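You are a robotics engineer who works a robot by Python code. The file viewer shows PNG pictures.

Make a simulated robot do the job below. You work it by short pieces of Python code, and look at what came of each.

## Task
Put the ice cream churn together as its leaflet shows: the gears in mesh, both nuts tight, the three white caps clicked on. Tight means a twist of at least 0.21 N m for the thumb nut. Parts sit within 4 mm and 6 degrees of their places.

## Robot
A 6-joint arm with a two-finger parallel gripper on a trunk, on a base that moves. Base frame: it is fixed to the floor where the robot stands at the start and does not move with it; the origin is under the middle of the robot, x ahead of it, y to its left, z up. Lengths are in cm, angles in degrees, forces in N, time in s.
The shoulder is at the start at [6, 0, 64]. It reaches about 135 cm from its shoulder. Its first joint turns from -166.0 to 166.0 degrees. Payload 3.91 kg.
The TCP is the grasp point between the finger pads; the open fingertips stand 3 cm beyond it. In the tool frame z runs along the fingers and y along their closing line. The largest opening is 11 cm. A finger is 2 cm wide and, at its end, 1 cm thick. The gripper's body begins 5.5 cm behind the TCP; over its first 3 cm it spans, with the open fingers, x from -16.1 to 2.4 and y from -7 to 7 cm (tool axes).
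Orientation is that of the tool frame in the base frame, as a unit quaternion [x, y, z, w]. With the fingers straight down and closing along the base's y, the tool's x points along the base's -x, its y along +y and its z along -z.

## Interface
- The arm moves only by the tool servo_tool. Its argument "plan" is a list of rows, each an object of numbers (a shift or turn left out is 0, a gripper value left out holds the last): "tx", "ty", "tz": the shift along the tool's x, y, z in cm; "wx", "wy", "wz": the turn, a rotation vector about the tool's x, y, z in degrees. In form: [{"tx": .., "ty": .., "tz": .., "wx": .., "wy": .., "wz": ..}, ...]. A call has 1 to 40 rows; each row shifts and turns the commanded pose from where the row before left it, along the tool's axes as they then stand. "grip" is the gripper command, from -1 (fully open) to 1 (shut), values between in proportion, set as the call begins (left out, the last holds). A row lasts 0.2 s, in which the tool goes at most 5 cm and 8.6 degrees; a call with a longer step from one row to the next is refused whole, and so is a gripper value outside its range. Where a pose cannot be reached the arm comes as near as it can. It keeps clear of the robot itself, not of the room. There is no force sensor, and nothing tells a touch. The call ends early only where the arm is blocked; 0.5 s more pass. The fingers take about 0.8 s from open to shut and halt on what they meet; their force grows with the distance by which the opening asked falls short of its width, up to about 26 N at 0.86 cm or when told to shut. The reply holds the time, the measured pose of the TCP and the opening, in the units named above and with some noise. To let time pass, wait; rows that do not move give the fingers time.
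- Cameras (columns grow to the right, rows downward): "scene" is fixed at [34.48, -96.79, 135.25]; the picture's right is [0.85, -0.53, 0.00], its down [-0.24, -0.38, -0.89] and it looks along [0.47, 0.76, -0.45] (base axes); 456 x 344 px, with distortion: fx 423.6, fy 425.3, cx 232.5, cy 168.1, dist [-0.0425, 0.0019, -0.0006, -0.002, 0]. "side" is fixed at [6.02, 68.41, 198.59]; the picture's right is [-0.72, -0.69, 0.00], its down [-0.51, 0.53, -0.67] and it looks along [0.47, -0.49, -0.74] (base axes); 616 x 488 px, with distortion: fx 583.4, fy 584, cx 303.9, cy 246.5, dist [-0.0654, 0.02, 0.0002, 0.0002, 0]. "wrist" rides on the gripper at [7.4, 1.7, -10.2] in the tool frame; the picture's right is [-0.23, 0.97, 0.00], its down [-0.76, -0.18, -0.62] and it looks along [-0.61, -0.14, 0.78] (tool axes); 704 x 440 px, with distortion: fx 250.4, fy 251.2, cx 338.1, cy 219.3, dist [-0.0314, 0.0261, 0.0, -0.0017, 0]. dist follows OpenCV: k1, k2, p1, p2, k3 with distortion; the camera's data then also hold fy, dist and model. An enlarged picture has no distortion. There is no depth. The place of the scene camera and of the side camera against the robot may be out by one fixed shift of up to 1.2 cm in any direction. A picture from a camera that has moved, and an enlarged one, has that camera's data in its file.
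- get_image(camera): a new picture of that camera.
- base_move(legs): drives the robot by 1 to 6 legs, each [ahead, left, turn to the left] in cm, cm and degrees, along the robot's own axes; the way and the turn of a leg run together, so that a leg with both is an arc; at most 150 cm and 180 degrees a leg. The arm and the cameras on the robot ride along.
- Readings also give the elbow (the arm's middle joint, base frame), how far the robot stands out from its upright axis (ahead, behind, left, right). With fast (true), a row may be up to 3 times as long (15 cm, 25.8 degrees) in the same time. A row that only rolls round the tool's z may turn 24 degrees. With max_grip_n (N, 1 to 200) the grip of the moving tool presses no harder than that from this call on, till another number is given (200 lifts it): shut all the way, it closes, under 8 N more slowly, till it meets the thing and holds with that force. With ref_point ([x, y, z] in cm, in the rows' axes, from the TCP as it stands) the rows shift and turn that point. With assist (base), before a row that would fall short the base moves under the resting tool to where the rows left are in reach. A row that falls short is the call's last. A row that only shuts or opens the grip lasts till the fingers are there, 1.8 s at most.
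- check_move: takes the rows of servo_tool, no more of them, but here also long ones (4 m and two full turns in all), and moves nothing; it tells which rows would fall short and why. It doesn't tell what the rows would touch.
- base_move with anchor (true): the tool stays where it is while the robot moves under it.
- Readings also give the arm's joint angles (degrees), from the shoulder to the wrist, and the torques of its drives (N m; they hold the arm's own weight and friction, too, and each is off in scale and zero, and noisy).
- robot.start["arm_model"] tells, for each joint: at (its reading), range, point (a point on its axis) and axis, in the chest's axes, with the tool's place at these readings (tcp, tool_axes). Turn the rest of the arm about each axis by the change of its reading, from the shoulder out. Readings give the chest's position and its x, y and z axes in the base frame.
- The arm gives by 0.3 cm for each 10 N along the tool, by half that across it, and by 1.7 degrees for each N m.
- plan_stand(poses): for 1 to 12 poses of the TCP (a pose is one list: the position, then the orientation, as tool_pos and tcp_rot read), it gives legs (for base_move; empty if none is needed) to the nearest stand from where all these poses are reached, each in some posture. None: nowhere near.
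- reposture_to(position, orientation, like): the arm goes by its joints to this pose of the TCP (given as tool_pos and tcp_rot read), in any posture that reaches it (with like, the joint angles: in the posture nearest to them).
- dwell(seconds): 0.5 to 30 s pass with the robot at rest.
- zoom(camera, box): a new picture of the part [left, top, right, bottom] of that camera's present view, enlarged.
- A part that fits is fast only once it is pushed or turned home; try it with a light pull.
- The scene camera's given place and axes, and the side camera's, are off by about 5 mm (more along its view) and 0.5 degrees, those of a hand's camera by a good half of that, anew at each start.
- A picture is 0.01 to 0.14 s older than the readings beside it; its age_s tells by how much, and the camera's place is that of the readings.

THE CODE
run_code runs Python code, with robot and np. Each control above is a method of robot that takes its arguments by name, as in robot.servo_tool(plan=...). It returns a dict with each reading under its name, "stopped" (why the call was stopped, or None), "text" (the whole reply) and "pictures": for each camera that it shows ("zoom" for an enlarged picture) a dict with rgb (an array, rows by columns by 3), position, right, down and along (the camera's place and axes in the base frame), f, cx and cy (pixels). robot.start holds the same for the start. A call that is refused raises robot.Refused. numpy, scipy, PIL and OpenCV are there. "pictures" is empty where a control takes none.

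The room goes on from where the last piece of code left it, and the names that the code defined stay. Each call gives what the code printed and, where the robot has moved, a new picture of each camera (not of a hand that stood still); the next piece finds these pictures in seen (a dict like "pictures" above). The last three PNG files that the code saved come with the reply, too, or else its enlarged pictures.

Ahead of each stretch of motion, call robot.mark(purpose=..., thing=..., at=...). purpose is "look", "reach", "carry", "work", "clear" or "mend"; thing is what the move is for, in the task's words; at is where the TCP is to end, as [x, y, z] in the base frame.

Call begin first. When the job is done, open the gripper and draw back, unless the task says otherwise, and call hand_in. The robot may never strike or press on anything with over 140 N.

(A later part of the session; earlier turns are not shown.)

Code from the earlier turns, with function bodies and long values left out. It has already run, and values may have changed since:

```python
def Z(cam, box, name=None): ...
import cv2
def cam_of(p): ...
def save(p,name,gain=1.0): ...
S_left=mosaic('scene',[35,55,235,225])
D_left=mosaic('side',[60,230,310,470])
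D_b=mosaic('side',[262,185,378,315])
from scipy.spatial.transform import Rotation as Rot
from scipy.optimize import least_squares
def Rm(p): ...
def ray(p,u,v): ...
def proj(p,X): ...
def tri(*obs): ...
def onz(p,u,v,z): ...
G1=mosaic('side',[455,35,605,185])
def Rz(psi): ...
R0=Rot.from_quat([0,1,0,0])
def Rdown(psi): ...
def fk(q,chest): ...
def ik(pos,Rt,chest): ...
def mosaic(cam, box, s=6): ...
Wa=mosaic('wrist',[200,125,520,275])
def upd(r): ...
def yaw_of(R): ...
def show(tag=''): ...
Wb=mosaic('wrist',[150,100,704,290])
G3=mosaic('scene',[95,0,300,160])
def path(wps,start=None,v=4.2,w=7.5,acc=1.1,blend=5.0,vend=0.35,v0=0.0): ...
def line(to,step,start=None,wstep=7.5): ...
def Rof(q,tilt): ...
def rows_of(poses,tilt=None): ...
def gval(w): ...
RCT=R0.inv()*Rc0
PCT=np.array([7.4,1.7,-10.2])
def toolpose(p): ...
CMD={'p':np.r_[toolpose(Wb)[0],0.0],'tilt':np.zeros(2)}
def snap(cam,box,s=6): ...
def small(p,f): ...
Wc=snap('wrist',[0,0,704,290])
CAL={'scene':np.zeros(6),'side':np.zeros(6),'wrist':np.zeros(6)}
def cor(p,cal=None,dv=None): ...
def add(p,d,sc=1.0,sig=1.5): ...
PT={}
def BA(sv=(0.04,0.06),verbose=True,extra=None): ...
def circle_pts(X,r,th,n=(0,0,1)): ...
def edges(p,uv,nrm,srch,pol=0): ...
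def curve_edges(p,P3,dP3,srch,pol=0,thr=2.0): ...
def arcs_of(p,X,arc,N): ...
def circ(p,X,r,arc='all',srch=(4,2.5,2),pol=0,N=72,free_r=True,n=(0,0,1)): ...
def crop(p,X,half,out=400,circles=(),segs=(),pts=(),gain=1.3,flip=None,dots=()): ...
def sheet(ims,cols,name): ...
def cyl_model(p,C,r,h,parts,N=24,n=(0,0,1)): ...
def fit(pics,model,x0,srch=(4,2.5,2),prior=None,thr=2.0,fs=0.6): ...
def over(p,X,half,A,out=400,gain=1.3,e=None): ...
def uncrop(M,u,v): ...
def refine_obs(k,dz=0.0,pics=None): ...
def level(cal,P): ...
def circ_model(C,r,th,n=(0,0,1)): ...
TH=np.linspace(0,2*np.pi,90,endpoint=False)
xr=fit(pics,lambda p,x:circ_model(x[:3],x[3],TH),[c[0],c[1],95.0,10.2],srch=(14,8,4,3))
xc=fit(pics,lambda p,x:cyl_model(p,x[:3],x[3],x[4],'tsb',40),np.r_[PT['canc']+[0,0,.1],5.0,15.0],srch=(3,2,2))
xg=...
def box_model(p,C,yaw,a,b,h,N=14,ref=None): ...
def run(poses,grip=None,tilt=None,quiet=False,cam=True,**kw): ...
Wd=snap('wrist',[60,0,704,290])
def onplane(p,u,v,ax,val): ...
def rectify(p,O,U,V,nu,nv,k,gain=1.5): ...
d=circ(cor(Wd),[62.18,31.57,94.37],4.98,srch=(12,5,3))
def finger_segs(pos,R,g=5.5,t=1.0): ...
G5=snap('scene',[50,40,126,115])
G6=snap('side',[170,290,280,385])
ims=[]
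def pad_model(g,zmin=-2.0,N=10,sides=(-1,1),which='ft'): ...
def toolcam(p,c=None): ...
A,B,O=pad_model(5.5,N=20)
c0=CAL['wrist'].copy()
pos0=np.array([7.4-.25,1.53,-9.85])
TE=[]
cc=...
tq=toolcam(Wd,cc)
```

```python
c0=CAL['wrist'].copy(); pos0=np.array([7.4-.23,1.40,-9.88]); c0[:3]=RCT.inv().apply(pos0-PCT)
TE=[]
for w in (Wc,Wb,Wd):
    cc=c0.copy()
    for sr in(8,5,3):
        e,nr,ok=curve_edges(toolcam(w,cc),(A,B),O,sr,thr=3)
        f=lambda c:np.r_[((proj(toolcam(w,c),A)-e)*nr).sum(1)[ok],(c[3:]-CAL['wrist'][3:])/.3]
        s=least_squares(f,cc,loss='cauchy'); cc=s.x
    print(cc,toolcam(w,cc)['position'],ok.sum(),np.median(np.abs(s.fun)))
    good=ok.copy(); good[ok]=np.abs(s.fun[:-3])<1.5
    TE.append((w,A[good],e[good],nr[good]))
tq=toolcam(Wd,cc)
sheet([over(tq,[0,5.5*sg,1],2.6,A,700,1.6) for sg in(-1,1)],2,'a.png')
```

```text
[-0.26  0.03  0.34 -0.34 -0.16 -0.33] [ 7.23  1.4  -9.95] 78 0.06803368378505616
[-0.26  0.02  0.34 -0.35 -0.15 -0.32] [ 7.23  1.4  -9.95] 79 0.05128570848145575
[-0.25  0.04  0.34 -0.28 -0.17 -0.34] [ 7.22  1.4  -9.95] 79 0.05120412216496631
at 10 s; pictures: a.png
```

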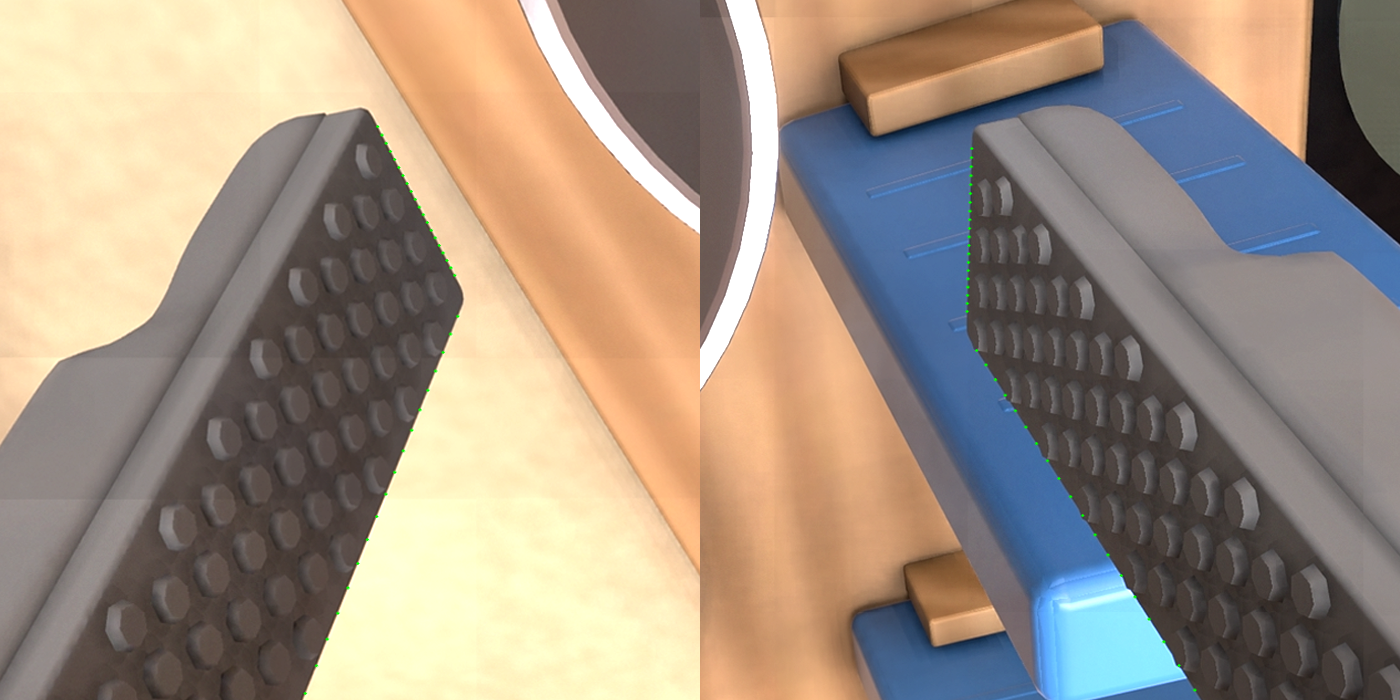

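```python
def extra(cal,P):
    r=[level(cal,P)]
    for w,A_,e,nr in TE:
        r.append(((proj(toolcam(w,cal['wrist']),A_)-e)*nr).sum(1)/(2.0*np.sqrt(len(A_)/8)*np.sqrt(len(TE)/2)))
    if 'canc' in P: r.append([((P['canc'][2]-15.0)-(P['spA'][2]-1.8))/.05])
    return np.concatenate(r)
def obs_model(p,k,model,srch=(4,2.5,2),sig=0.6,C=None,minq=.45):
    q=cor(p); C=PT[k] if C is None else np.array(C,float)
    x=fit([q],lambda p,x:model(p,np.r_[x,C[2]]),C[:2],srch=srch)
    if fit.q[1]>minq: add(p,{k:proj(q,np.r_[x,C[2]])},sig=sig)
    else: print('poor',k,p['cam'],fit.q)
    return np.r_[x,C[2]]
for p in (D_left,S_left): obs_model(p,'canc',lambda p,C:cyl_model(p,C,4.98,14.96,'tsb',40),C=xc[:3],srch=(3,2))
obs_model(Wd,'canc',lambda p,C:circ_model(C,4.98,TH),C=d['C'],sig=1.2)
# lid hub top
for p in (Wc,Wd,D_left):
    dd=circ(cor(p),PT['lid'],1.25,arc='far',srch=(6,3,2)); print(p['cam'],dd['C'],dd['r'],dd['inl'])
pics=[cor(p) for p in (Wc,Wd,D_left)]
xl=fit(pics,lambda p,x:cyl_model(p,x[:3],x[3],x[4],'ts',30),np.r_[PT['lid'],1.25,1.2],srch=(5,3,2)); print(xl,fit.q)
xd=fit(pics,lambda p,x:cyl_model(p,x[:3],x[3],.3,'t',50),np.r_[xl[:2],80.6,5.0],srch=(10,6,3,2)); print(xd,fit.q)
sheet([over(p,xl[:3]-[0,0,1],6,np.vstack([cyl_model(p,xl[:3],xl[3],xl[4],'tsnb',30)[0],cyl_model(p,xd[:3],xd[3],.3,'tn',50)[0]]),600) for p in pics],3,'a.png')
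```

```text
wrist [78.86 32.69 81.99] 1.3121189366965154 0.9861111111111112
wrist [78.78 32.9  81.99] 1.3133788379361246 0.9861111111111112
side [78.85 32.75 81.99] 1.3116756986330116 0.9861111111111112
[  78.88   32.74   81.95    1.3  -163.67] (0.21, 0.46)
[78.89 32.74 80.55  5.1 ] (0.16, 0.59)
at 10 s; pictures: a.png
```

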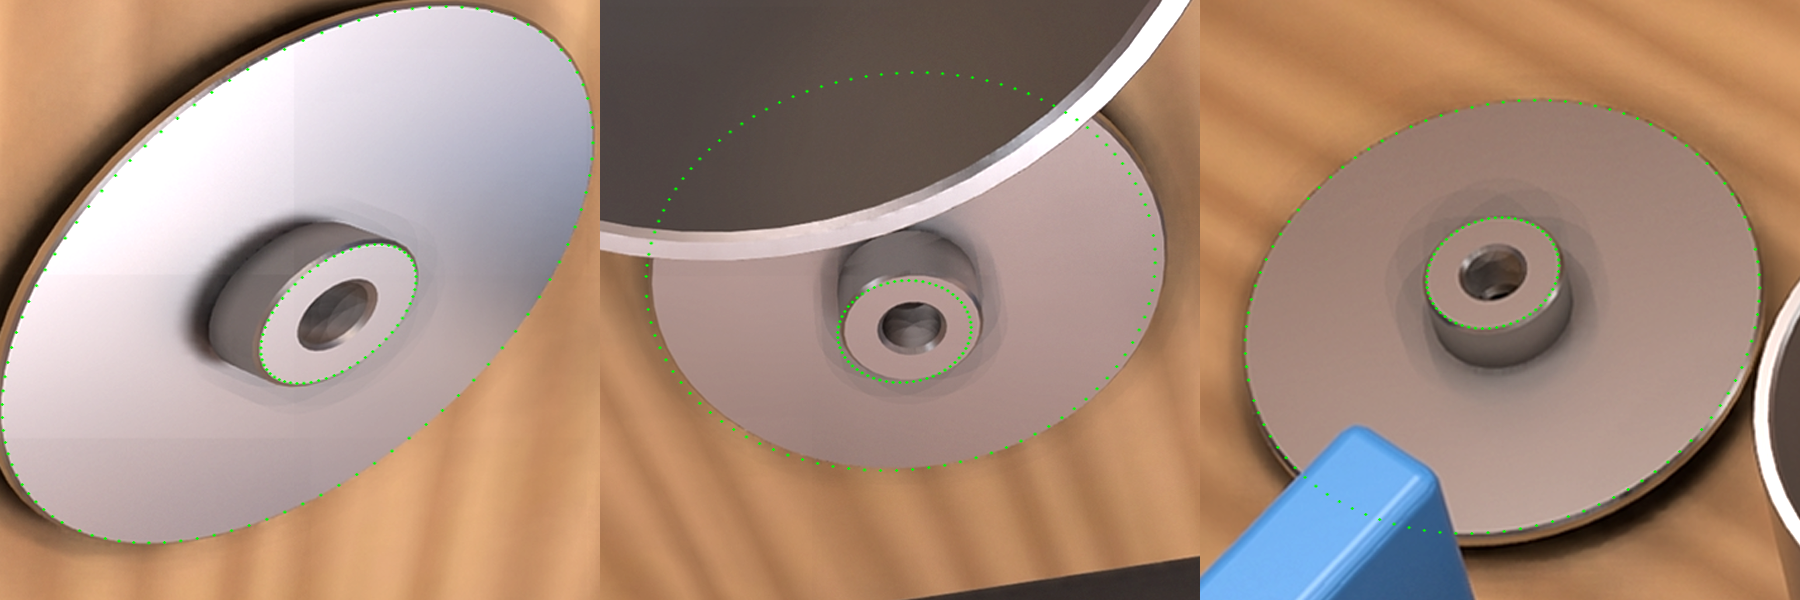

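```python
for p in (Wc,Wd,D_left):
    dd=circ(cor(p),PT['lid'],1.31,arc='far',srch=(8,3,2),free_r=False); add(p,{'lid':dd['uv']},sig=.7)
PT['ring']=xg[:3]
obs_model(Wc,'ring',lambda p,C:circ_model(C,5.53,TH))
obs_model(D_b,'ring',lambda p,C:circ_model(C,5.53,np.radians(np.linspace(-80,-20,30))),sig=2)
PT['rim']=xr[:3]
for p in (Wc,D_b,S_left): obs_model(p,'rim',lambda p,C:circ_model(C,10.16,TH),sig=1.5,minq=.3)
def extra(cal,P):
    r=[level(cal,P)]
    for w,A_,e,nr in TE:
        r.append(((proj(toolcam(w,cal['wrist']),A_)-e)*nr).sum(1)/(2.0*np.sqrt(len(A_)/8)*np.sqrt(len(TE)/2)))
    r.append([((P['canc'][2]-15.0)-(P['spA'][2]-1.8))/.05])
    c=(P['studL']+P['studR'])/2
    r.append((P['ring']-c)[:2]/.03); r.append((P['rim']-c)[:2]/.05)
    return np.concatenate(r)
s=BA(sv=(.06,.12),extra=extra)
for k in PT: print(k,PT[k],end='; ')
print()
def truepose(p):
    pos,R=toolpose(p); d=p.get('dv',np.zeros(6)); Rd=Rot.from_rotvec(d[3:],degrees=True)
    R2=Rd*R; return np.array(p['position'])+d[:3]-R2.apply(PCT),R2
for w in (Wa,Wb,Wc,Wd):
    pos,R=truepose(w); print(pos,toolpose(w)[0],w['st']['pos'],(R*R0.inv()).as_rotvec(degrees=True),(toolpose(w)[1]*R0.inv()).as_rotvec(degrees=True),(w['st']['R']*R0.inv()).as_rotvec(degrees=True))
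```

```text
scene [ 0.23  0.58  0.8  -0.43  0.04 -0.13] +- [0.17 0.17 0.19 0.08 0.09 0.06]
side [ 0.14  0.62  0.62 -0.01  0.06  0.32] +- [0.25 0.19 0.24 0.07 0.1  0.08]
wrist [-0.23  0.03  0.34 -0.3  -0.24 -0.28] +- [0.03 0.03 0.01 0.1  0.11 0.06]
view 0.0 [ 0.01  0.   -0.    0.01 -0.03  0.05]
view 1.9 [ 0.01 -0.03 -0.01 -0.04  0.02 -0.01]
view 6.1 [-0.02  0.02  0.02  0.09 -0.03 -0.03]
view 9.8 [ 0.01 -0.   -0.   -0.04 -0.   -0.06]
scene 18 rms 0.63 []
side 18 rms 0.57 []
scene 10 rms 0.91 []
side 9 rms 1.11 []
side 3 rms 0.79 []
wrist 6 rms 0.85 []
wrist 12 rms 1.21 []
wrist 14 rms 1.62 []
wrist 2 rms 0.17 []
bh0 [105.75 -38.35  80.88]; bh1 [104.   -26.22  80.88]; bh2 [107.54 -50.44  80.87]; bush [ 82.2  -47.07  80.34]; canc [62.35 31.34 93.95]; cap1 [ 91.35 -26.03  80.07]; cap2 [ 87.82 -33.99  80.08]; cap3 [ 85.98 -40.61  80.07]; crank [ 74.46 -50.3   82.81]; dash [98.08 30.01 99.91]; grd [ 74.42 -37.69  79.83]; gsq [ 66.93 -29.91  79.83]; lid [79.09 32.58 81.53]; nutA [ 99.36 -38.54  80.73]; nutB [ 99.86 -46.84  80.73]; p1 [56.83 41.08 93.76]; p2 [69.21 43.05 93.76]; p3 [81.54 45.05 93.76]; p4 [93.9  47.04 93.76]; pinL [106.78 -45.03  86.68]; pinS [106.2  -41.05  83.69]; red [91.98 -1.29 79.05]; spA [ 75.69 -32.04  80.77]; spB [ 94.29 -46.79  80.77]; studL [70.01  7.17 99.71]; studR [ 71.53 -17.17  99.71]; wA [ 71.15 -29.32  79.63]; wB [ 98.91 -52.76  79.63]; ring [70.77 -5.   80.2 ]; rim [70.75 -5.   94.73]; 
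[ 40.37 -41.45 117.4 ] [ 40.35 -41.46 117.4 ] [ 40.36 -41.52 117.45] [ 0.   -0.03  0.05] [0. 0. 0.] [0.11 0.   0.  ]
[ 57.45 -50.4  117.39] [ 57.45 -50.37 117.41] [ 57.44 -50.4  117.34] [ 0.08  0.07 -0.  ] [0.12 0.05 0.01] [0.11 0.11 0.  ]
[ 65.52  -4.54 115.1 ] [ 65.53  -4.57 115.07] [ 65.42  -4.46 115.28] [0.1  0.01 0.  ] [0.01 0.04 0.03] [0.11 0.11 0.  ]
[ 62.19  31.69 100.18] [ 62.18  31.71 100.19] [ 62.14  31.66 100.14] [-0.09 -0.03  3.72] [-0.05 -0.03  3.78] [0.   0.   3.78]
at 10 s; pictures: none, as the robot has not moved
```

```python
def hold(n=1): return [CMD['p'].copy() for _ in range(n)]
r=run(path([(62.34,31.22,97.8,3.5,1),(62.34,31.22,92.8,3.5)],v=2.5))
r=run(hold(),grip=0)
We=snap('wrist',[130,0,560,290]); save(small(We,.6),'a.png',1.2)
q=cor(We); d=circ(q,PT['canc'],4.98,arc=[(110,250)],srch=(10,5,3)); print(d['C'],d['r'],d['inl'],toolpose(We)[0])
```

```text
t 11.8 cmd [62.34 31.22 92.8   3.5 ] read-cmd [-0.18  0.12  0.2 ] cam-cmd [-0.1   0.12  0.22] rot [-0.02  0.13  0.35] w 11.0 tau [ -0.04 -24.81 -24.47  -0.01  -0.13  -0.04] 
t 12.8 cmd [62.34 31.22 92.8   3.5 ] read-cmd [-0.08  0.11  0.38] cam-cmd [-0.08 -0.07  0.18] rot [-0.17  0.08 -0.11] w 9.9 tau [  0.   -23.56 -24.23  -0.21  -0.6   -0.03] 
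[62.28 31.34 93.95] 4.908814069812493 0.39285714285714285 [62.26 31.15 92.98]
at 13 s; pictures: scene, wrist, side, a.png
```

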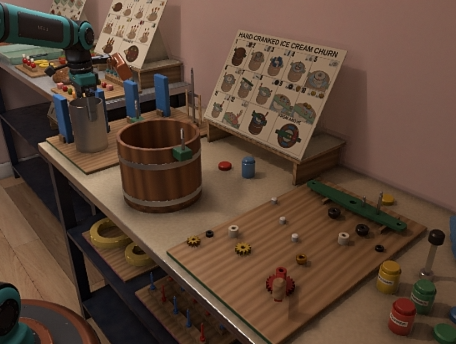

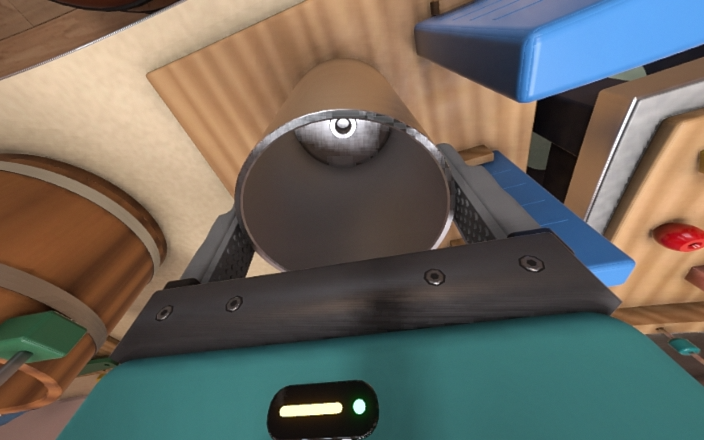

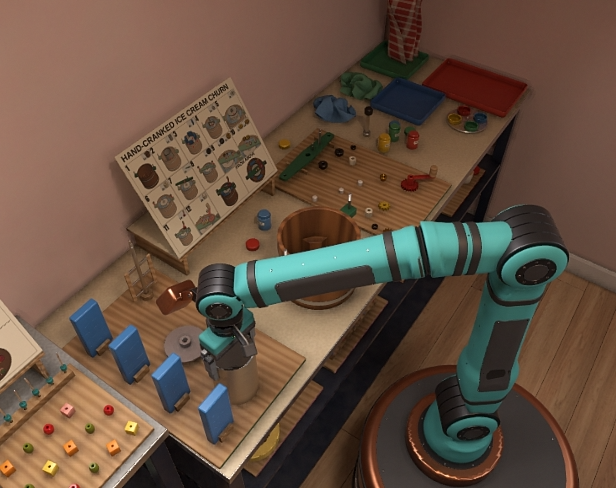

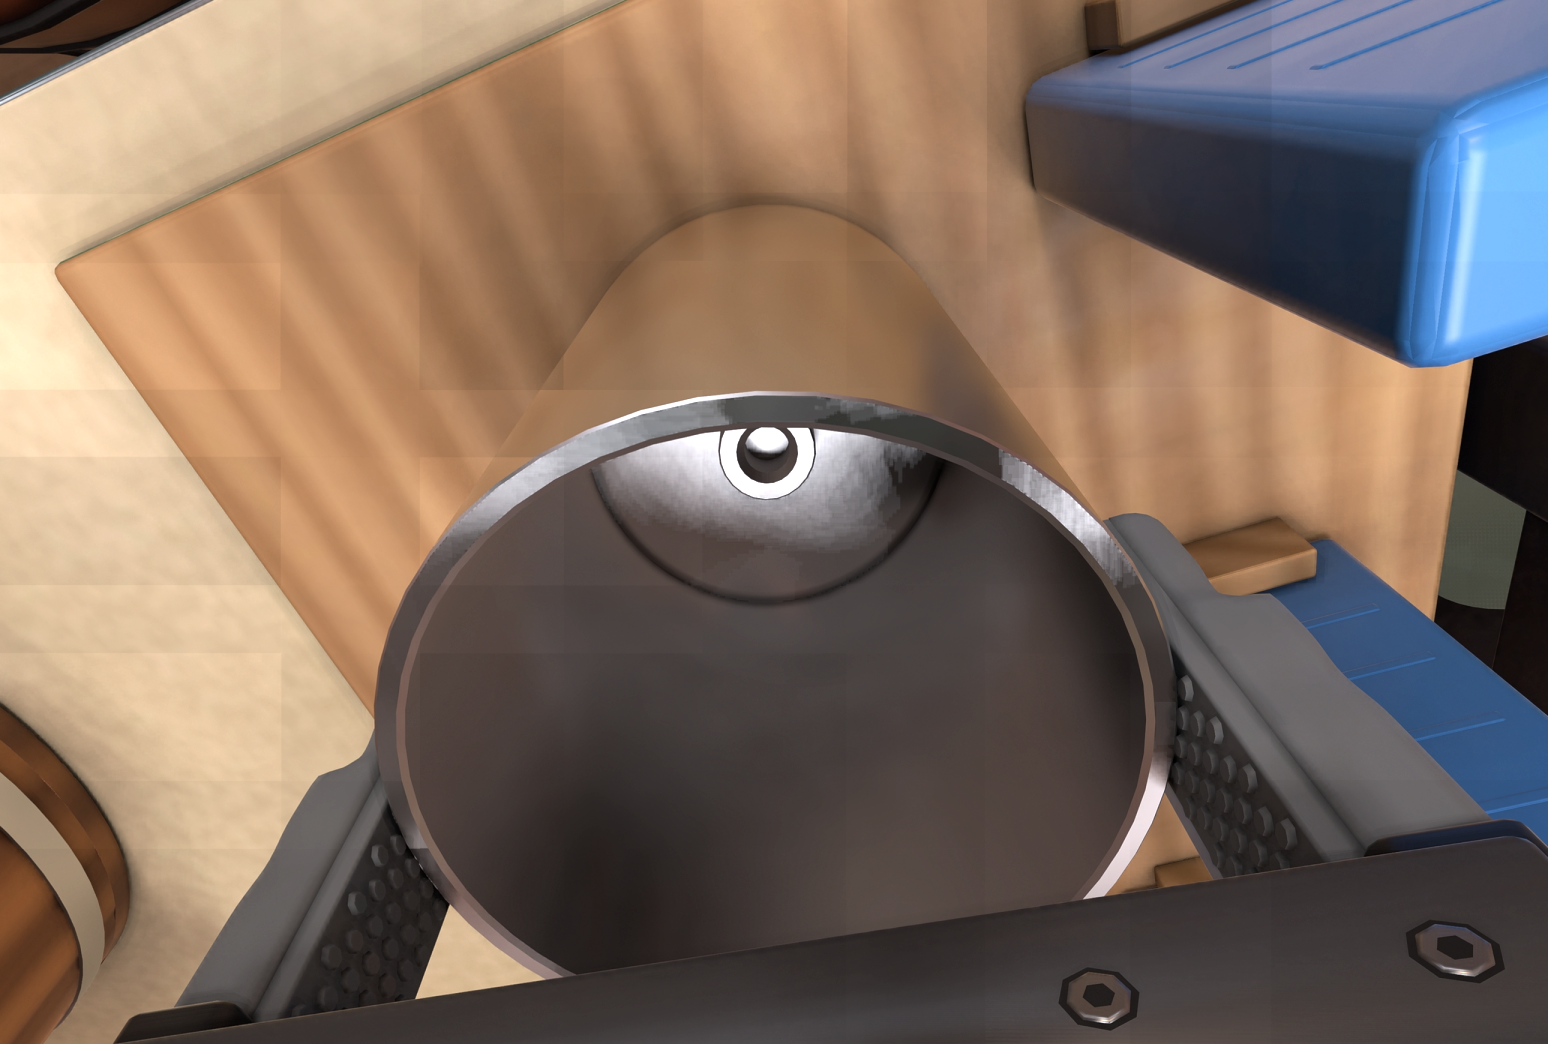

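```python
for i in range(3):
    w=robot.get_image(camera='wrist')['pictures']['wrist']; print(w['position'],w['age_s'])
def handcam(p):
    """wrist picture in a frame at the TCP with z up: x = -tool x, y = tool y (as the base at yaw 0)"""
    q=toolcam(p); F=np.diag([-1.,1,-1])
    q.update(position=F@q['position'],right=F@q['right'],down=F@q['down'],along=F@q['along']); return q
h=handcam(We)
th=np.radians(np.linspace(95,265,60)); th2=np.radians(np.linspace(70,290,60))
def canm(p,x):
    a=cyl_model(p,x[:3],4.985,15,'sb',30); b=circ_model(x[:3]-[0,0,.03],4.99,np.radians(np.r_[np.linspace(60,110,14),np.linspace(-110,-50,14)]))
    return tuple(np.vstack([u,v]) for u,v in zip(a,b))
x=fit([h],canm,[0.05,0,1.0],srch=(14,8,4,3)); print(x,fit.q)
ims=[over(h,x[:3]-[0,0,2],7,canm(h,x)[0],900,1.2,e=fit.E[0][0])]
# socket
for p in (cor(Wd),):
    for z in (80.4,80.8,81.2):
        o=onz(p,(805+.5)/.48,(302+.5)/.48,z); dd=circ(p,o,1.1,srch=(8,4,2)); print(z,dd['C'],dd['r'],dd['inl'])
ims.append(crop(cor(Wd),[62.35,31.34,80.6],2.5,900,gain=.9))
sheet(ims,2,'a.png')
```

```text
[ 54.79  32.44 103.19] 0.044
[ 54.79  32.44 103.19] 0.044
[ 54.79  32.44 103.19] 0.044
[ 0.05 -0.01  1.  ] (0.72, 0.41)
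80.4 [62.38 31.35 80.4 ] 1.1544601905089757 0.9027777777777778
80.8 [62.28 31.36 80.8 ] 1.1389430968454948 0.9027777777777778
81.2 [62.18 31.38 81.2 ] 1.123563511126033 0.9305555555555556
at 13 s; pictures: a.png
```

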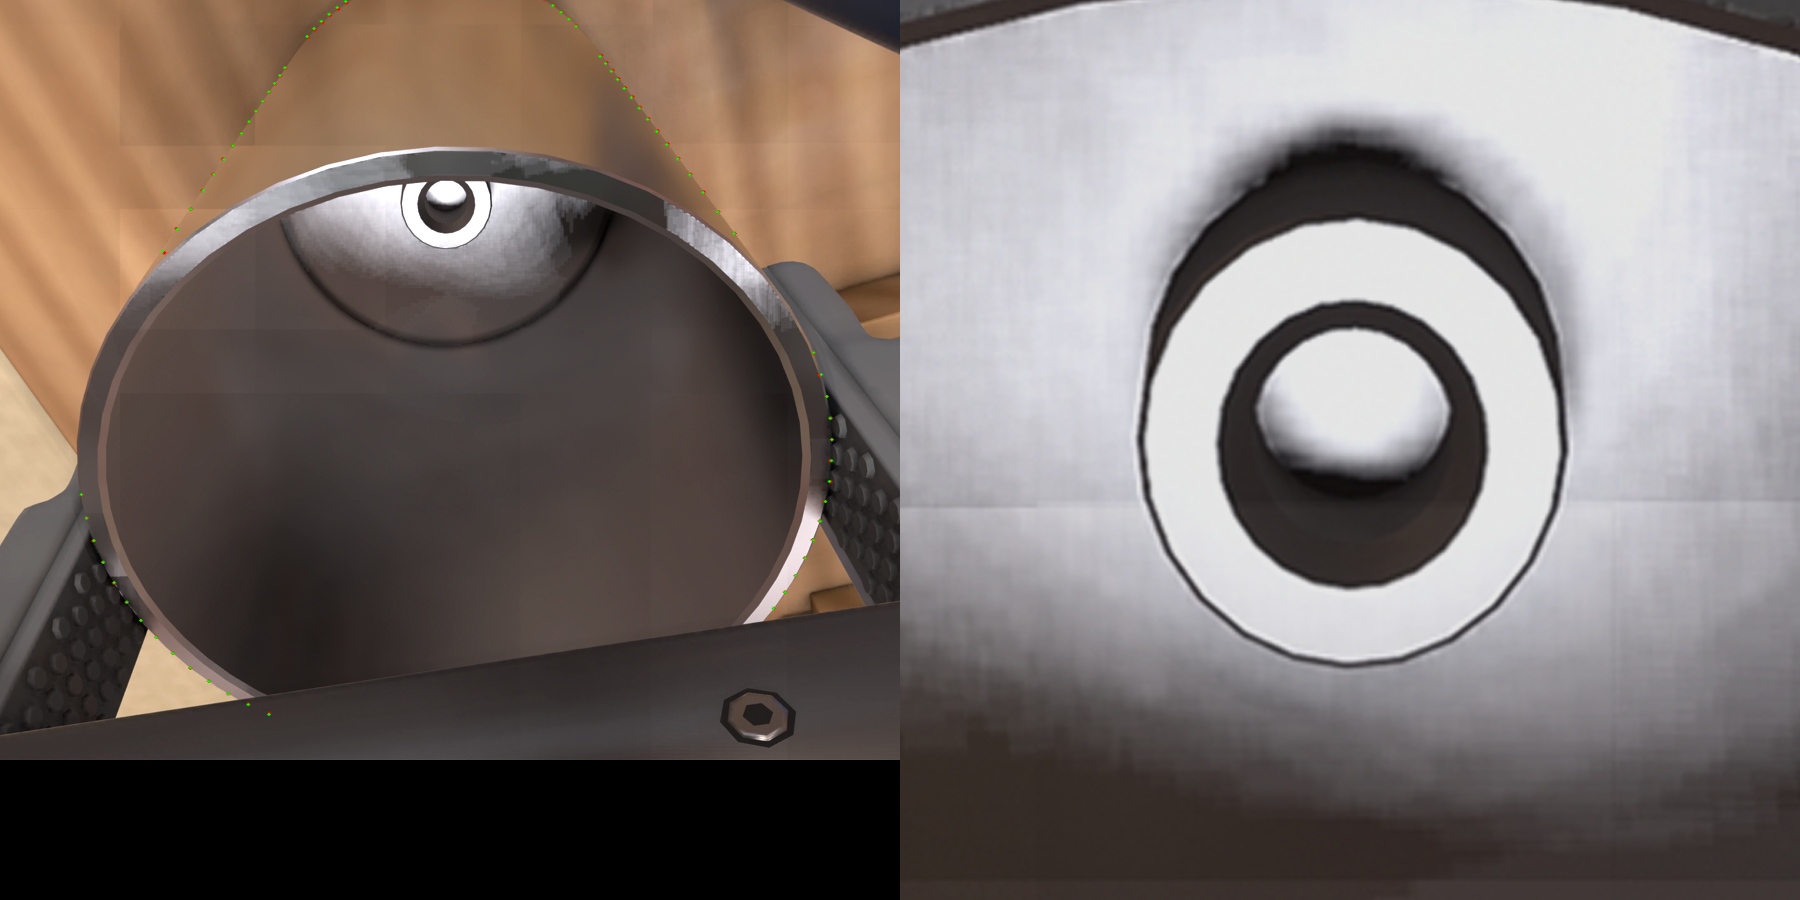

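```python
CHEST=np.array([23.1,-9.0,63.95]); ZT=78.97
BC=np.array([70.77,-5.0]); BY=3.57
def pc_cyl(c,r,z0,z1,fill=True):
    out=[]
    for z in np.linspace(z0,z1,max(2,int((z1-z0)/1.0)+1)):
        out.append(circle_pts([c[0],c[1],z],r,np.linspace(0,2*np.pi,max(8,int(r*12)),endpoint=False)))
    if fill:
        for rr in np.arange(0,r,.8): out.append(circle_pts([c[0],c[1],z1],rr,np.linspace(0,2*np.pi,max(1,int(rr*8)),endpoint=False)))
    return np.vstack(out)
def pc_box(c,yaw,a,b,z0,z1):
    g=np.stack(np.meshgrid(np.linspace(-a,a,int(2*a/.7)+2),np.linspace(-b,b,int(2*b/.7)+2),np.linspace(z0,z1,int((z1-z0)/1.5)+2)),-1).reshape(-1,3)
    return Rz(yaw).apply(g)+[c[0],c[1],0]
def bpos(x,y): return BC+Rz(BY).apply([x,y,0])[:2]
OB={}
OB['bucket']=np.vstack([pc_cyl(BC,10.2,79,94.75,False),pc_cyl(BC,9.15,85,94.75,False)])
OB['lugs']=np.vstack([pc_box(bpos(0,s*11.9),BY,1.6,1.9,92.7,94.8) for s in(-1,1)])
for k in('studL','studR'): OB[k]=pc_cyl(PT[k],.4,94.8,99.75)
for k in('p1','p2','p3','p4'): OB[k]=pc_box(PT[k],9.1,1.05,3.45,79,94)
OB['dash']=np.vstack([pc_cyl(PT['dash'],.5,79,100),pc_box(PT['dash'],9,.4,4.3,81,92.5)])
OB['lid']=np.vstack([pc_cyl(PT['lid'],5.2,79,80.2),pc_cyl(PT['lid'],1.35,80,81.55)])
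lc=np.array([[111.2,22.0,112.4],[117.6,-19.5,112.4],[102.7,-21.6,86.3],[96.3,19.7,86.3]])
u,v=np.meshgrid(np.linspace(0,1,45),np.linspace(0,1,32)); u=u.ravel()[:,None]; v=v.ravel()[:,None]
OB['leaflet']=np.vstack([(lc[0]*(1-u)+lc[1]*u)*(1-v)+(lc[3]*(1-u)+lc[2]*u)*v,pc_box([108.5,0.3],9,9.8,21.8,79,85.8)])
OB['wall']=pc_box([119.5,0],9,.1,80,79,130)[::3]
OB['jars']=np.vstack([pc_cyl([95,-8.8],2.1,78,84),pc_cyl([92.4,-60.4],2.1,78,83.5),pc_cyl([86.5,-68.2],2.1,78,83.5),pc_cyl([94,-67.5],2.1,78,83.5),pc_cyl([101.4,-62.5],1.6,78,89.5)])
for k,r_ in dict(gsq=1.5,grd=1.75,wA=.9,wB=.9,spA=1.1,spB=1.1,cap1=.75,cap2=.75,cap3=.75,bush=1.1,nutA=1.55,nutB=1.55).items(): OB[k]=pc_cyl(PT[k],r_,ZT,PT[k][2]+.1)
OB['crank']=np.vstack([pc_cyl(PT['crank'],2.75,ZT,80),pc_cyl(PT['crank'],1,80,82.85),pc_cyl([70.1,-55.2],1.0,82,86.5),pc_box([72.3,-52.7],48,3.5,.6,82,82.7)])
OB['bridge']=np.vstack([pc_box(PT['bh0'],8.3,2.2,13.8,80,80.9),pc_cyl(PT['pinS'],.4,81,83.8),pc_cyl(PT['pinL'],.4,81,86.8)])
def sd_box(P,lo,hi):
    lo=np.array(lo,float); hi=np.array(hi,float); q=np.abs(P-(lo+hi)/2)-(hi-lo)/2
    return np.linalg.norm(np.maximum(q,0),axis=1)+np.minimum(q.max(1),0)
def sd_cyl(P,c,r,z0,z1):
    q=np.c_[np.hypot(P[:,0]-c[0],P[:,1]-c[1])-r,np.abs(P[:,2]-(z0+z1)/2)-(z1-z0)/2]
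    return np.linalg.norm(np.maximum(q,0),axis=1)+np.minimum(q.max(1),0)
def sd_cap(P,a,b,r):
    t=np.clip((P-a)@(b-a)/((b-a)@(b-a)),0,1); return np.linalg.norm(P-a-t[:,None]*(b-a),axis=1)-r
def clear(poses,w=11,held=None,skip=(),arm=True,n=4):
    """least clearances of hand, held thing and forearm along the poses"""
    best={}; P0=[CMD['p']]+list(poses); PS=[P0[0]]+[a+(b-a)*t for a,b in zip(P0[:-1],P0[1:]) for t in(.5,1)]
    for i,q in enumerate(PS):
        Ri=Rz(q[3]).inv()
        if arm and (i%6==0 or i==len(PS)-1):
            jq,e=ik(q[:3],Rdown(q[3]),CHEST); pts=fk(jq,CHEST)[2]
            if e>.05 or abs(jq[6])>168 or abs(jq[5])>113: print('IK problem',q,jq,e)
        else: pts=None
        for k,P in OB.items():
            if k in skip: continue
            ds={}
            if np.abs(P[:,:2].mean(0)-q[:2]).max()<45 or k=='wall':
                H=Ri.apply(P-q[:3]); Hy=np.c_[H[:,0],np.abs(H[:,1]),H[:,2]]
                ds['finger']=min(sd_box(Hy,[-1,w/2,-3],[1,w/2+1,-.9]).min(),sd_box(Hy,[-1.1,w/2,-1],[1.1,w/2+1.6,5.5]).min())
                ds['body']=min(sd_box(H,[-2.4,-7,5.5],[3.6,7,18]).min(),sd_box(H,[9,-7,5.5],[17,7,18]).min(),sd_box(H,[-12,-3,8],[-4,7,16]).min())
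                if held: ds['held']=held(H).min()
            if pts is not None: ds['arm']=min(sd_cap(P,pts[3],pts[4],7.5).min(),sd_cap(P,pts[4],pts[5],5.5).min(),sd_cap(P,pts[1],pts[3],7.5).min())
            for a,dv in ds.items():
                if dv<best.get((a,k),(9e9,))[0]: best[(a,k)]=(dv,i/2)
    print('rows',len(poses),'clear:',[(a,k,round(float(d),2),i) for (a,k),(d,i) in sorted(best.items(),key=lambda t:t[1][0])[:n]])
tx,ty=BC[0]-.05+.05,BC[1]-.03
ps=path([(62.34,31.22,103,3.5,7),(66,17,117,3.5,7),(tx,ty,117.5,3.5,3.5),(tx,ty,95.05,3.5)])
clear(ps,10,lambda H:sd_cyl(H,[0,0],5,-14,1),n=6)
```

```text
rows 23 clear: [('finger', 'p1', 2.43, 0.0), ('finger', 'bucket', 2.43, 22.5), ('held', 'p1', 2.7, 0.0), ('held', 'studL', 3.29, 10.5), ('finger', 'lugs', 3.37, 22.5), ('held', 'bucket', 4.12, 18.0)]
at 13 s; pictures: none, as the robot has not moved
```

```python
robot.mark(purpose='carry',thing='the can, into the ring of the bucket',at=[70.75,-5.0,93.6])
r=run(ps)
Wf=snap('wrist',[0,0,704,290]); save(small(Wf,.45),'a.png',1.2)
h=handcam(Wf); x=fit([h],canm,[0.05,0,1.0],srch=(8,4,3)); print('can in hand',x,fit.q)
save(crop(h,[-5.2,0,-14.5],4,900,gain=1.6),'b.png')
```

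```text
t 17.9 cmd [70.77 -5.03 95.05  3.5 ] read-cmd [-0.26 -0.03  0.3 ] cam-cmd [-0.08  0.04  0.14] rot [0.06 0.04 0.07] w 9.9 tau [  0.28 -17.14 -26.73   0.17  -0.15  -0.02] 
can in hand [ 0.02 -0.    1.01] (0.43, 0.61)
at 18 s; pictures: scene, wrist, side, a.png, b.png
```

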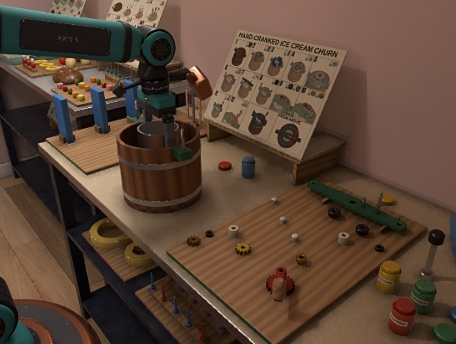

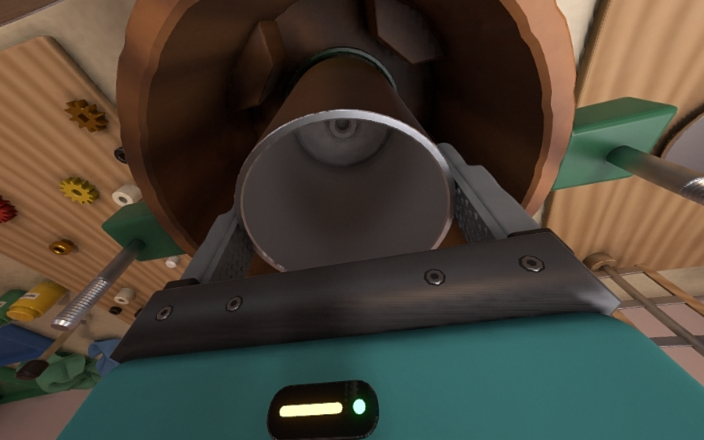

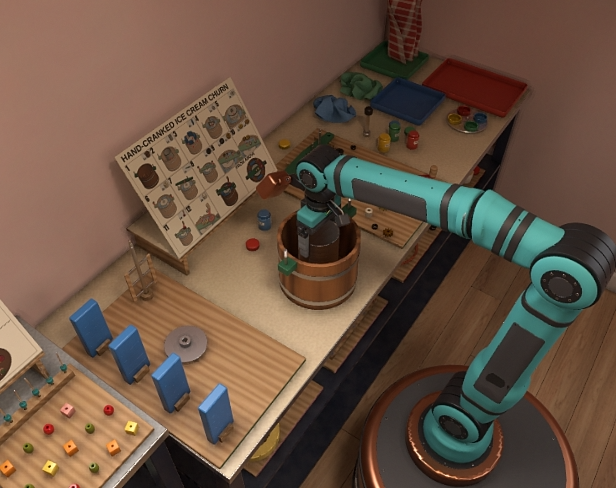

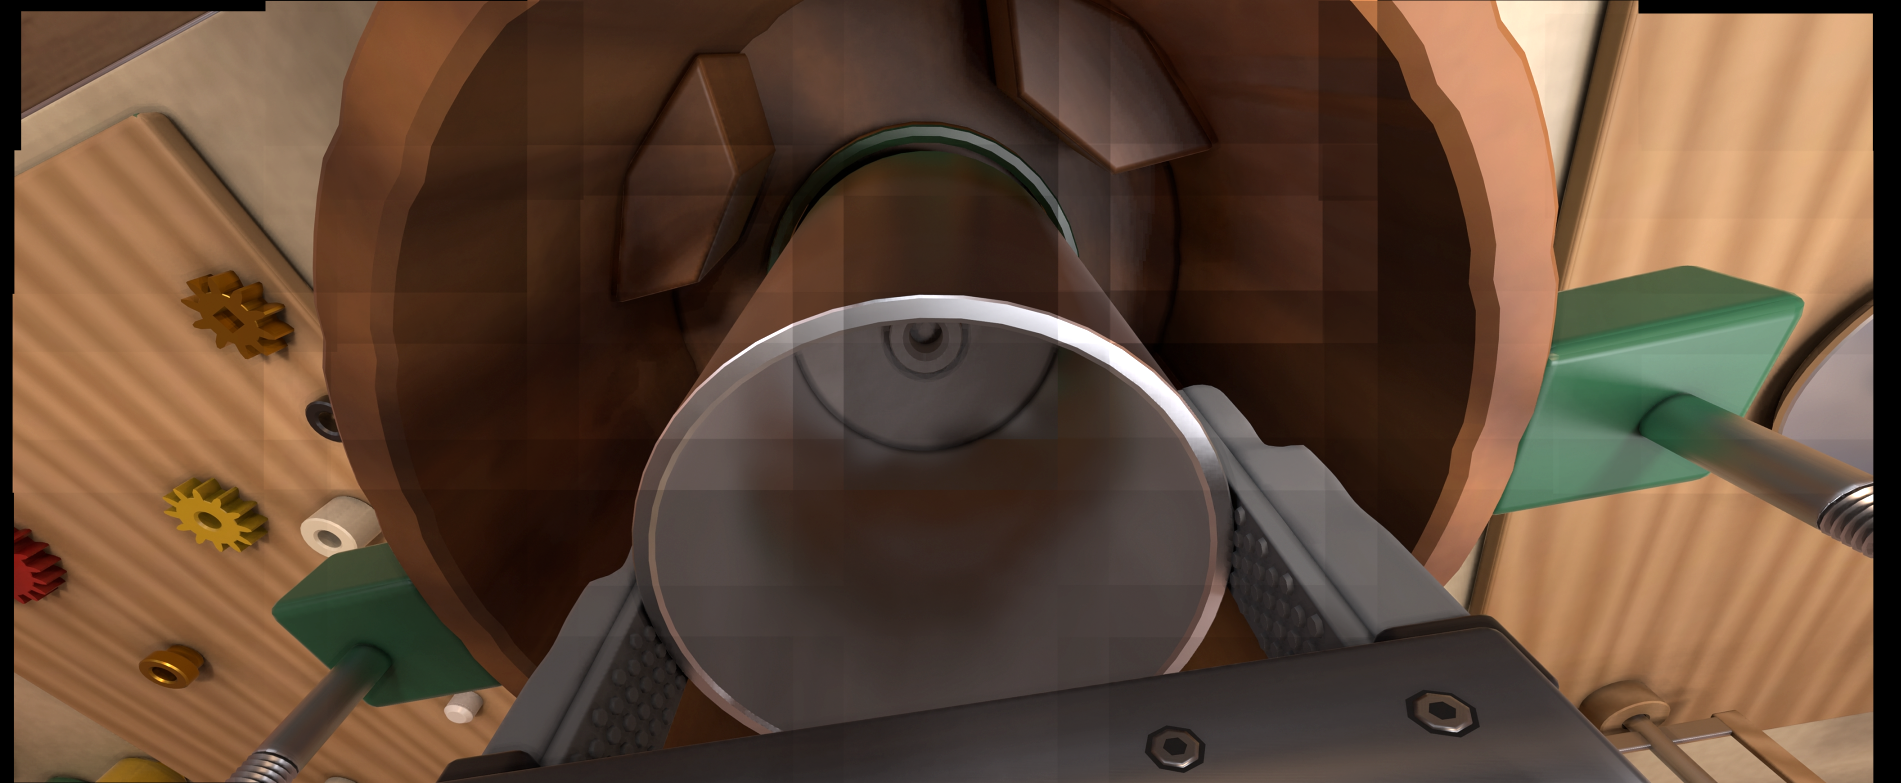

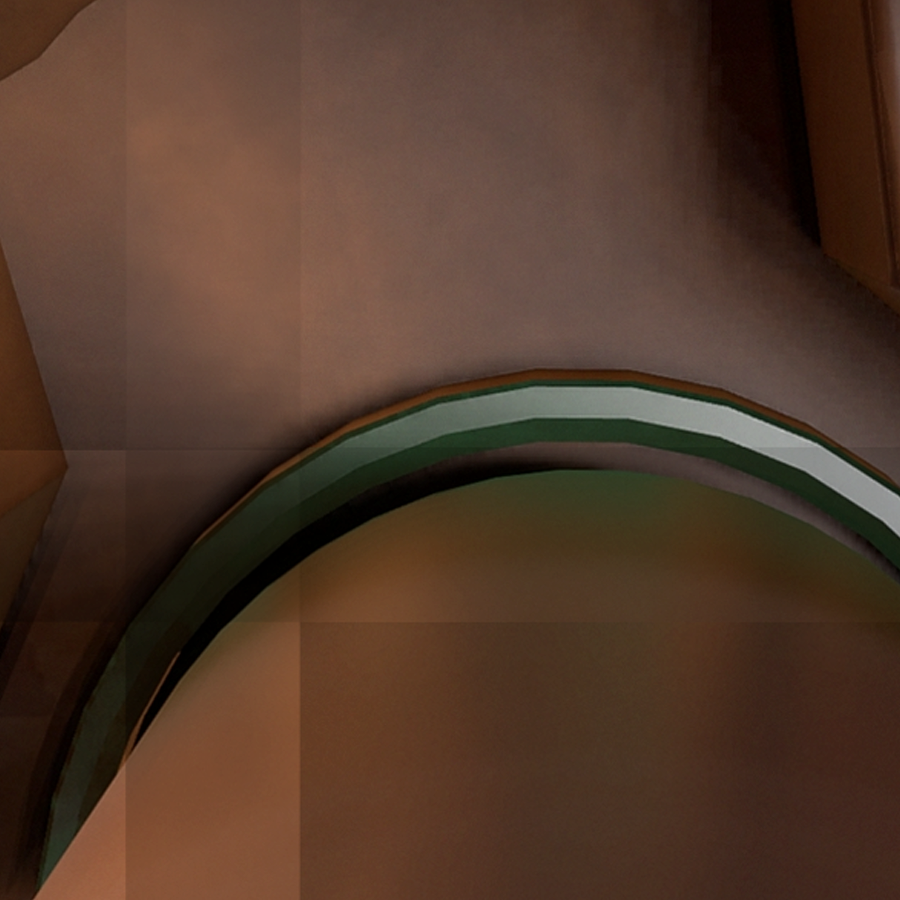

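```python
def mosaic(cam, box, s=6):
    """stitch undistorted zooms into one virtual pinhole picture at s x, with matched exposure"""
    P=robot.start['pictures'][cam]; H,W=P['rgb'].shape[:2]
    bw,bh=W/s,H/s
    l,t,r,b=[float(v) for v in box]
    nx=max(1,int(np.ceil((r-l-bw)/(bw*0.8)-1e-6))+1); ny=max(1,int(np.ceil((b-t-bh)/(bh*0.8)-1e-6))+1)
    F=P['f']*s
    outW,outH=int((r-l)*s),int((b-t)*s)
    cx=(P['cx']-l)*s; cy=(P['cy']-t)*s
    out=np.zeros((outH,outW,3),np.float32); wt=np.zeros((outH,outW),np.float32)
    for i in range(nx):
        for j in range(ny):
            x0=l+(r-l-bw)*(i/(nx-1) if nx>1 else .5); y0=t+(b-t-bh)*(j/(ny-1) if ny>1 else .5)
            x0=min(max(x0,0),W-bw); y0=min(max(y0,0),H-bh)
            p=robot.zoom(camera=cam,box=[x0,y0,x0+bw,y0+bh])['pictures']['zoom']
            k=F/p['f']; ox,oy=cx-k*p['cx'],cy-k*p['cy']; h_,w_=p['rgb'].shape[:2]
            X0,Y0=max(0,int(ox)-1),max(0,int(oy)-1); X1,Y1=min(outW,int(ox+k*w_)+2),min(outH,int(oy+k*h_)+2)
            if X1<=X0 or Y1<=Y0: continue
            M=np.array([[k,0,ox-X0],[0,k,oy-Y0]])
            im=cv2.warpAffine(p['rgb'].astype(np.float32),M,(X1-X0,Y1-Y0),flags=cv2.INTER_CUBIC)
            ramp=lambda n:np.clip((np.minimum(np.arange(n),np.arange(n)[::-1])-3)/70.,0,1)
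            m=cv2.warpAffine(np.outer(ramp(h_),ramp(w_)).astype(np.float32),M,(X1-X0,Y1-Y0))
            out[Y0:Y1,X0:X1]+=im*m[...,None]; wt[Y0:Y1,X0:X1]+=m
    out=np.clip(out/np.maximum(wt,1e-6)[...,None],0,255).astype(np.uint8)
    q=cam_of(p); q.update(f=F,cx=cx,cy=cy,rgb=out,cam=cam)
    return q
Wf=snap('wrist',[0,0,704,345]); h=handcam(Wf)
tha=np.radians(np.linspace(115,235,50)); thb=np.radians(np.linspace(150,215,40))
zr=80.2-95.22
x1=fit([h],lambda p,x:circ_model(np.r_[x[:2],zr],x[2],tha),[0.05,0,5.5],srch=(6,3,2)); print('ring outer',x1,fit.q)
x2=fit([h],lambda p,x:circ_model(np.r_[x[:2],-13.9],4.99,thb),[0.02,0],srch=(4,3,2)); print('can bottom',x2,fit.q)
A=np.vstack([circ_model(np.r_[x1[:2],zr],x1[2],tha)[0],circ_model(np.r_[x2[:2],-13.9],4.99,thb)[0]])
save(over(h,[-4.2,0,-14.5],6,A,1000,1.6),'b.png')
# stud right in this view
q=cor(Wf); m=lambda p,x:cyl_model(p,np.r_[x[:2],99.6],.39,4.6,'s',40)
for k in('studR',):
    x=fit([q],m,PT[k][:2],srch=(12,6,3)); print(k,x,PT[k],fit.q)
save(crop(q,PT['studR']-[0,0,2],3,800,gain=1.3,circles=[(PT['studR'],.3),(PT['studR']-[0,0,4.95],.39)]),'a.png')
```

```text
ring outer [ 0.04 -0.05  5.55] (0.29, 0.86)
can bottom [0.01 0.02] (0.18, 0.93)
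studR [ 71.55 -17.31] [ 71.53 -17.17  99.71] (0.2, 0.82)
at 18 s; pictures: b.png, a.png
```

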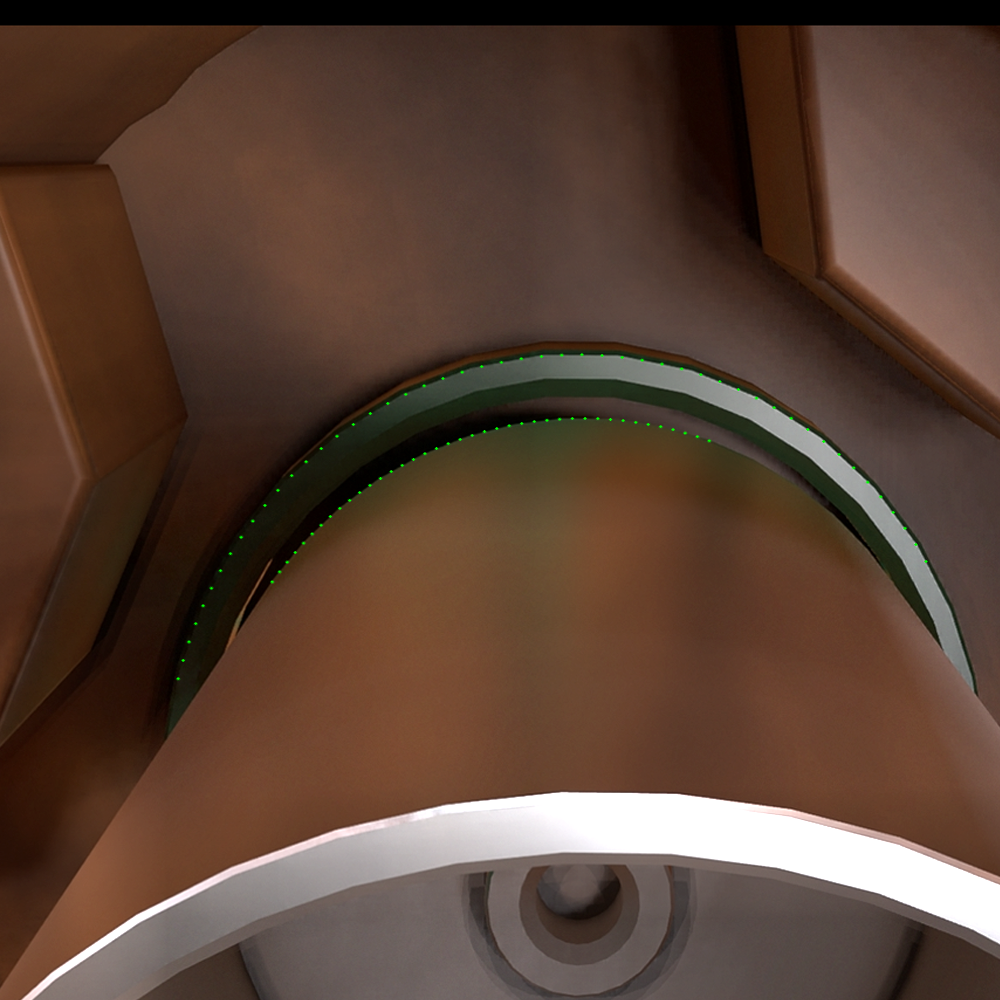

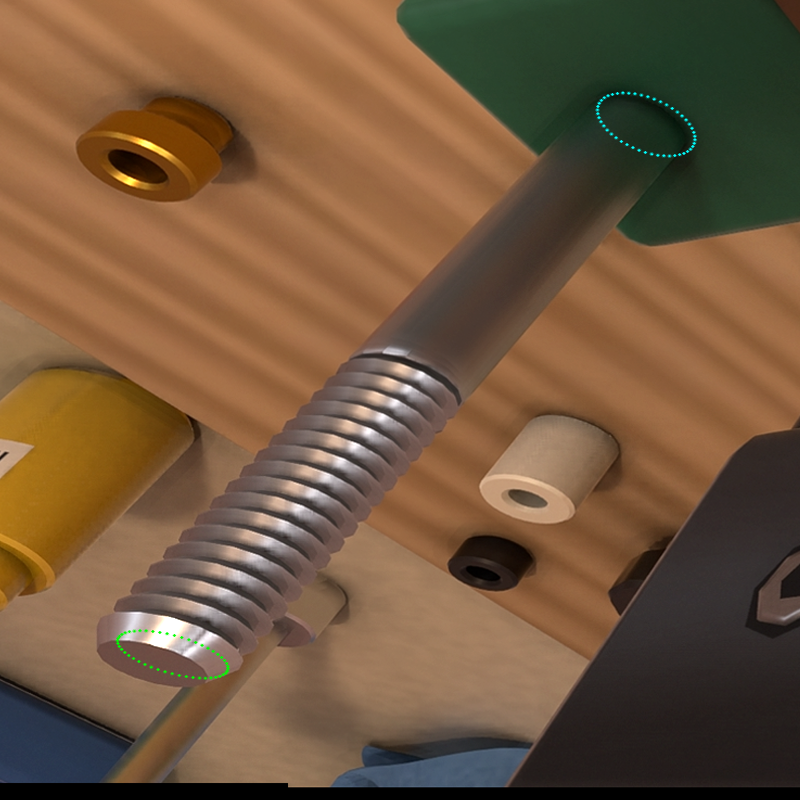

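```python
r=run(line([70.79,-5.09,94.7,3.5],.5)+line([70.79,-5.09,93.35,3.5],.45,start=[70.79,-5.09,94.7,3.5]))
Wg=snap('wrist',[0,0,704,345]); h=handcam(Wg)
x=fit([h],canm,[0.02,0,1.0],srch=(8,4,3)); print('can in hand',x,fit.q)
x1=fit([h],lambda p,x:circ_model(np.r_[x[:2],80.2-93.55],x[2],tha),[0.02,0,5.55],srch=(6,3,2)); print('ring outer',x1,fit.q)
Sg=snap('scene',[105,100,215,175]); Dg=snap('side',[268,190,371,290])
pics=[cor(Sg),cor(Dg)]
x=fit(pics,lambda p,x:cyl_model(p,x[:3],4.98,1,'tn',40),[BC[0],BC[1],94.6],srch=(6,3,2)); print('can top',x,fit.q)
sheet([crop(h,[-4.2,0,-13.5],6,600,gain=1.6)]+[over(p,x,8,cyl_model(p,x[:3],4.98,1,'tn',40)[0],600) for p in pics],3,'a.png')
```

```text
t 19.8 cmd [70.79 -5.09 93.35  3.5 ] read-cmd [-0.1   0.05  0.23] cam-cmd [-0.07  0.15  0.24] rot [-0.03  0.02  0.02] w 9.9 tau [ -0.83 -15.85 -26.91   0.19  -0.16   0.07] 
can in hand [ 0.02 -0.    1.01] (0.53, 0.58)
ring outer [0.04 0.07 5.6 ] (0.43, 0.68)
can top [70.82 -5.15 94.5 ] (0.42, 0.53)
at 20 s; pictures: scene, wrist, side, a.png
```

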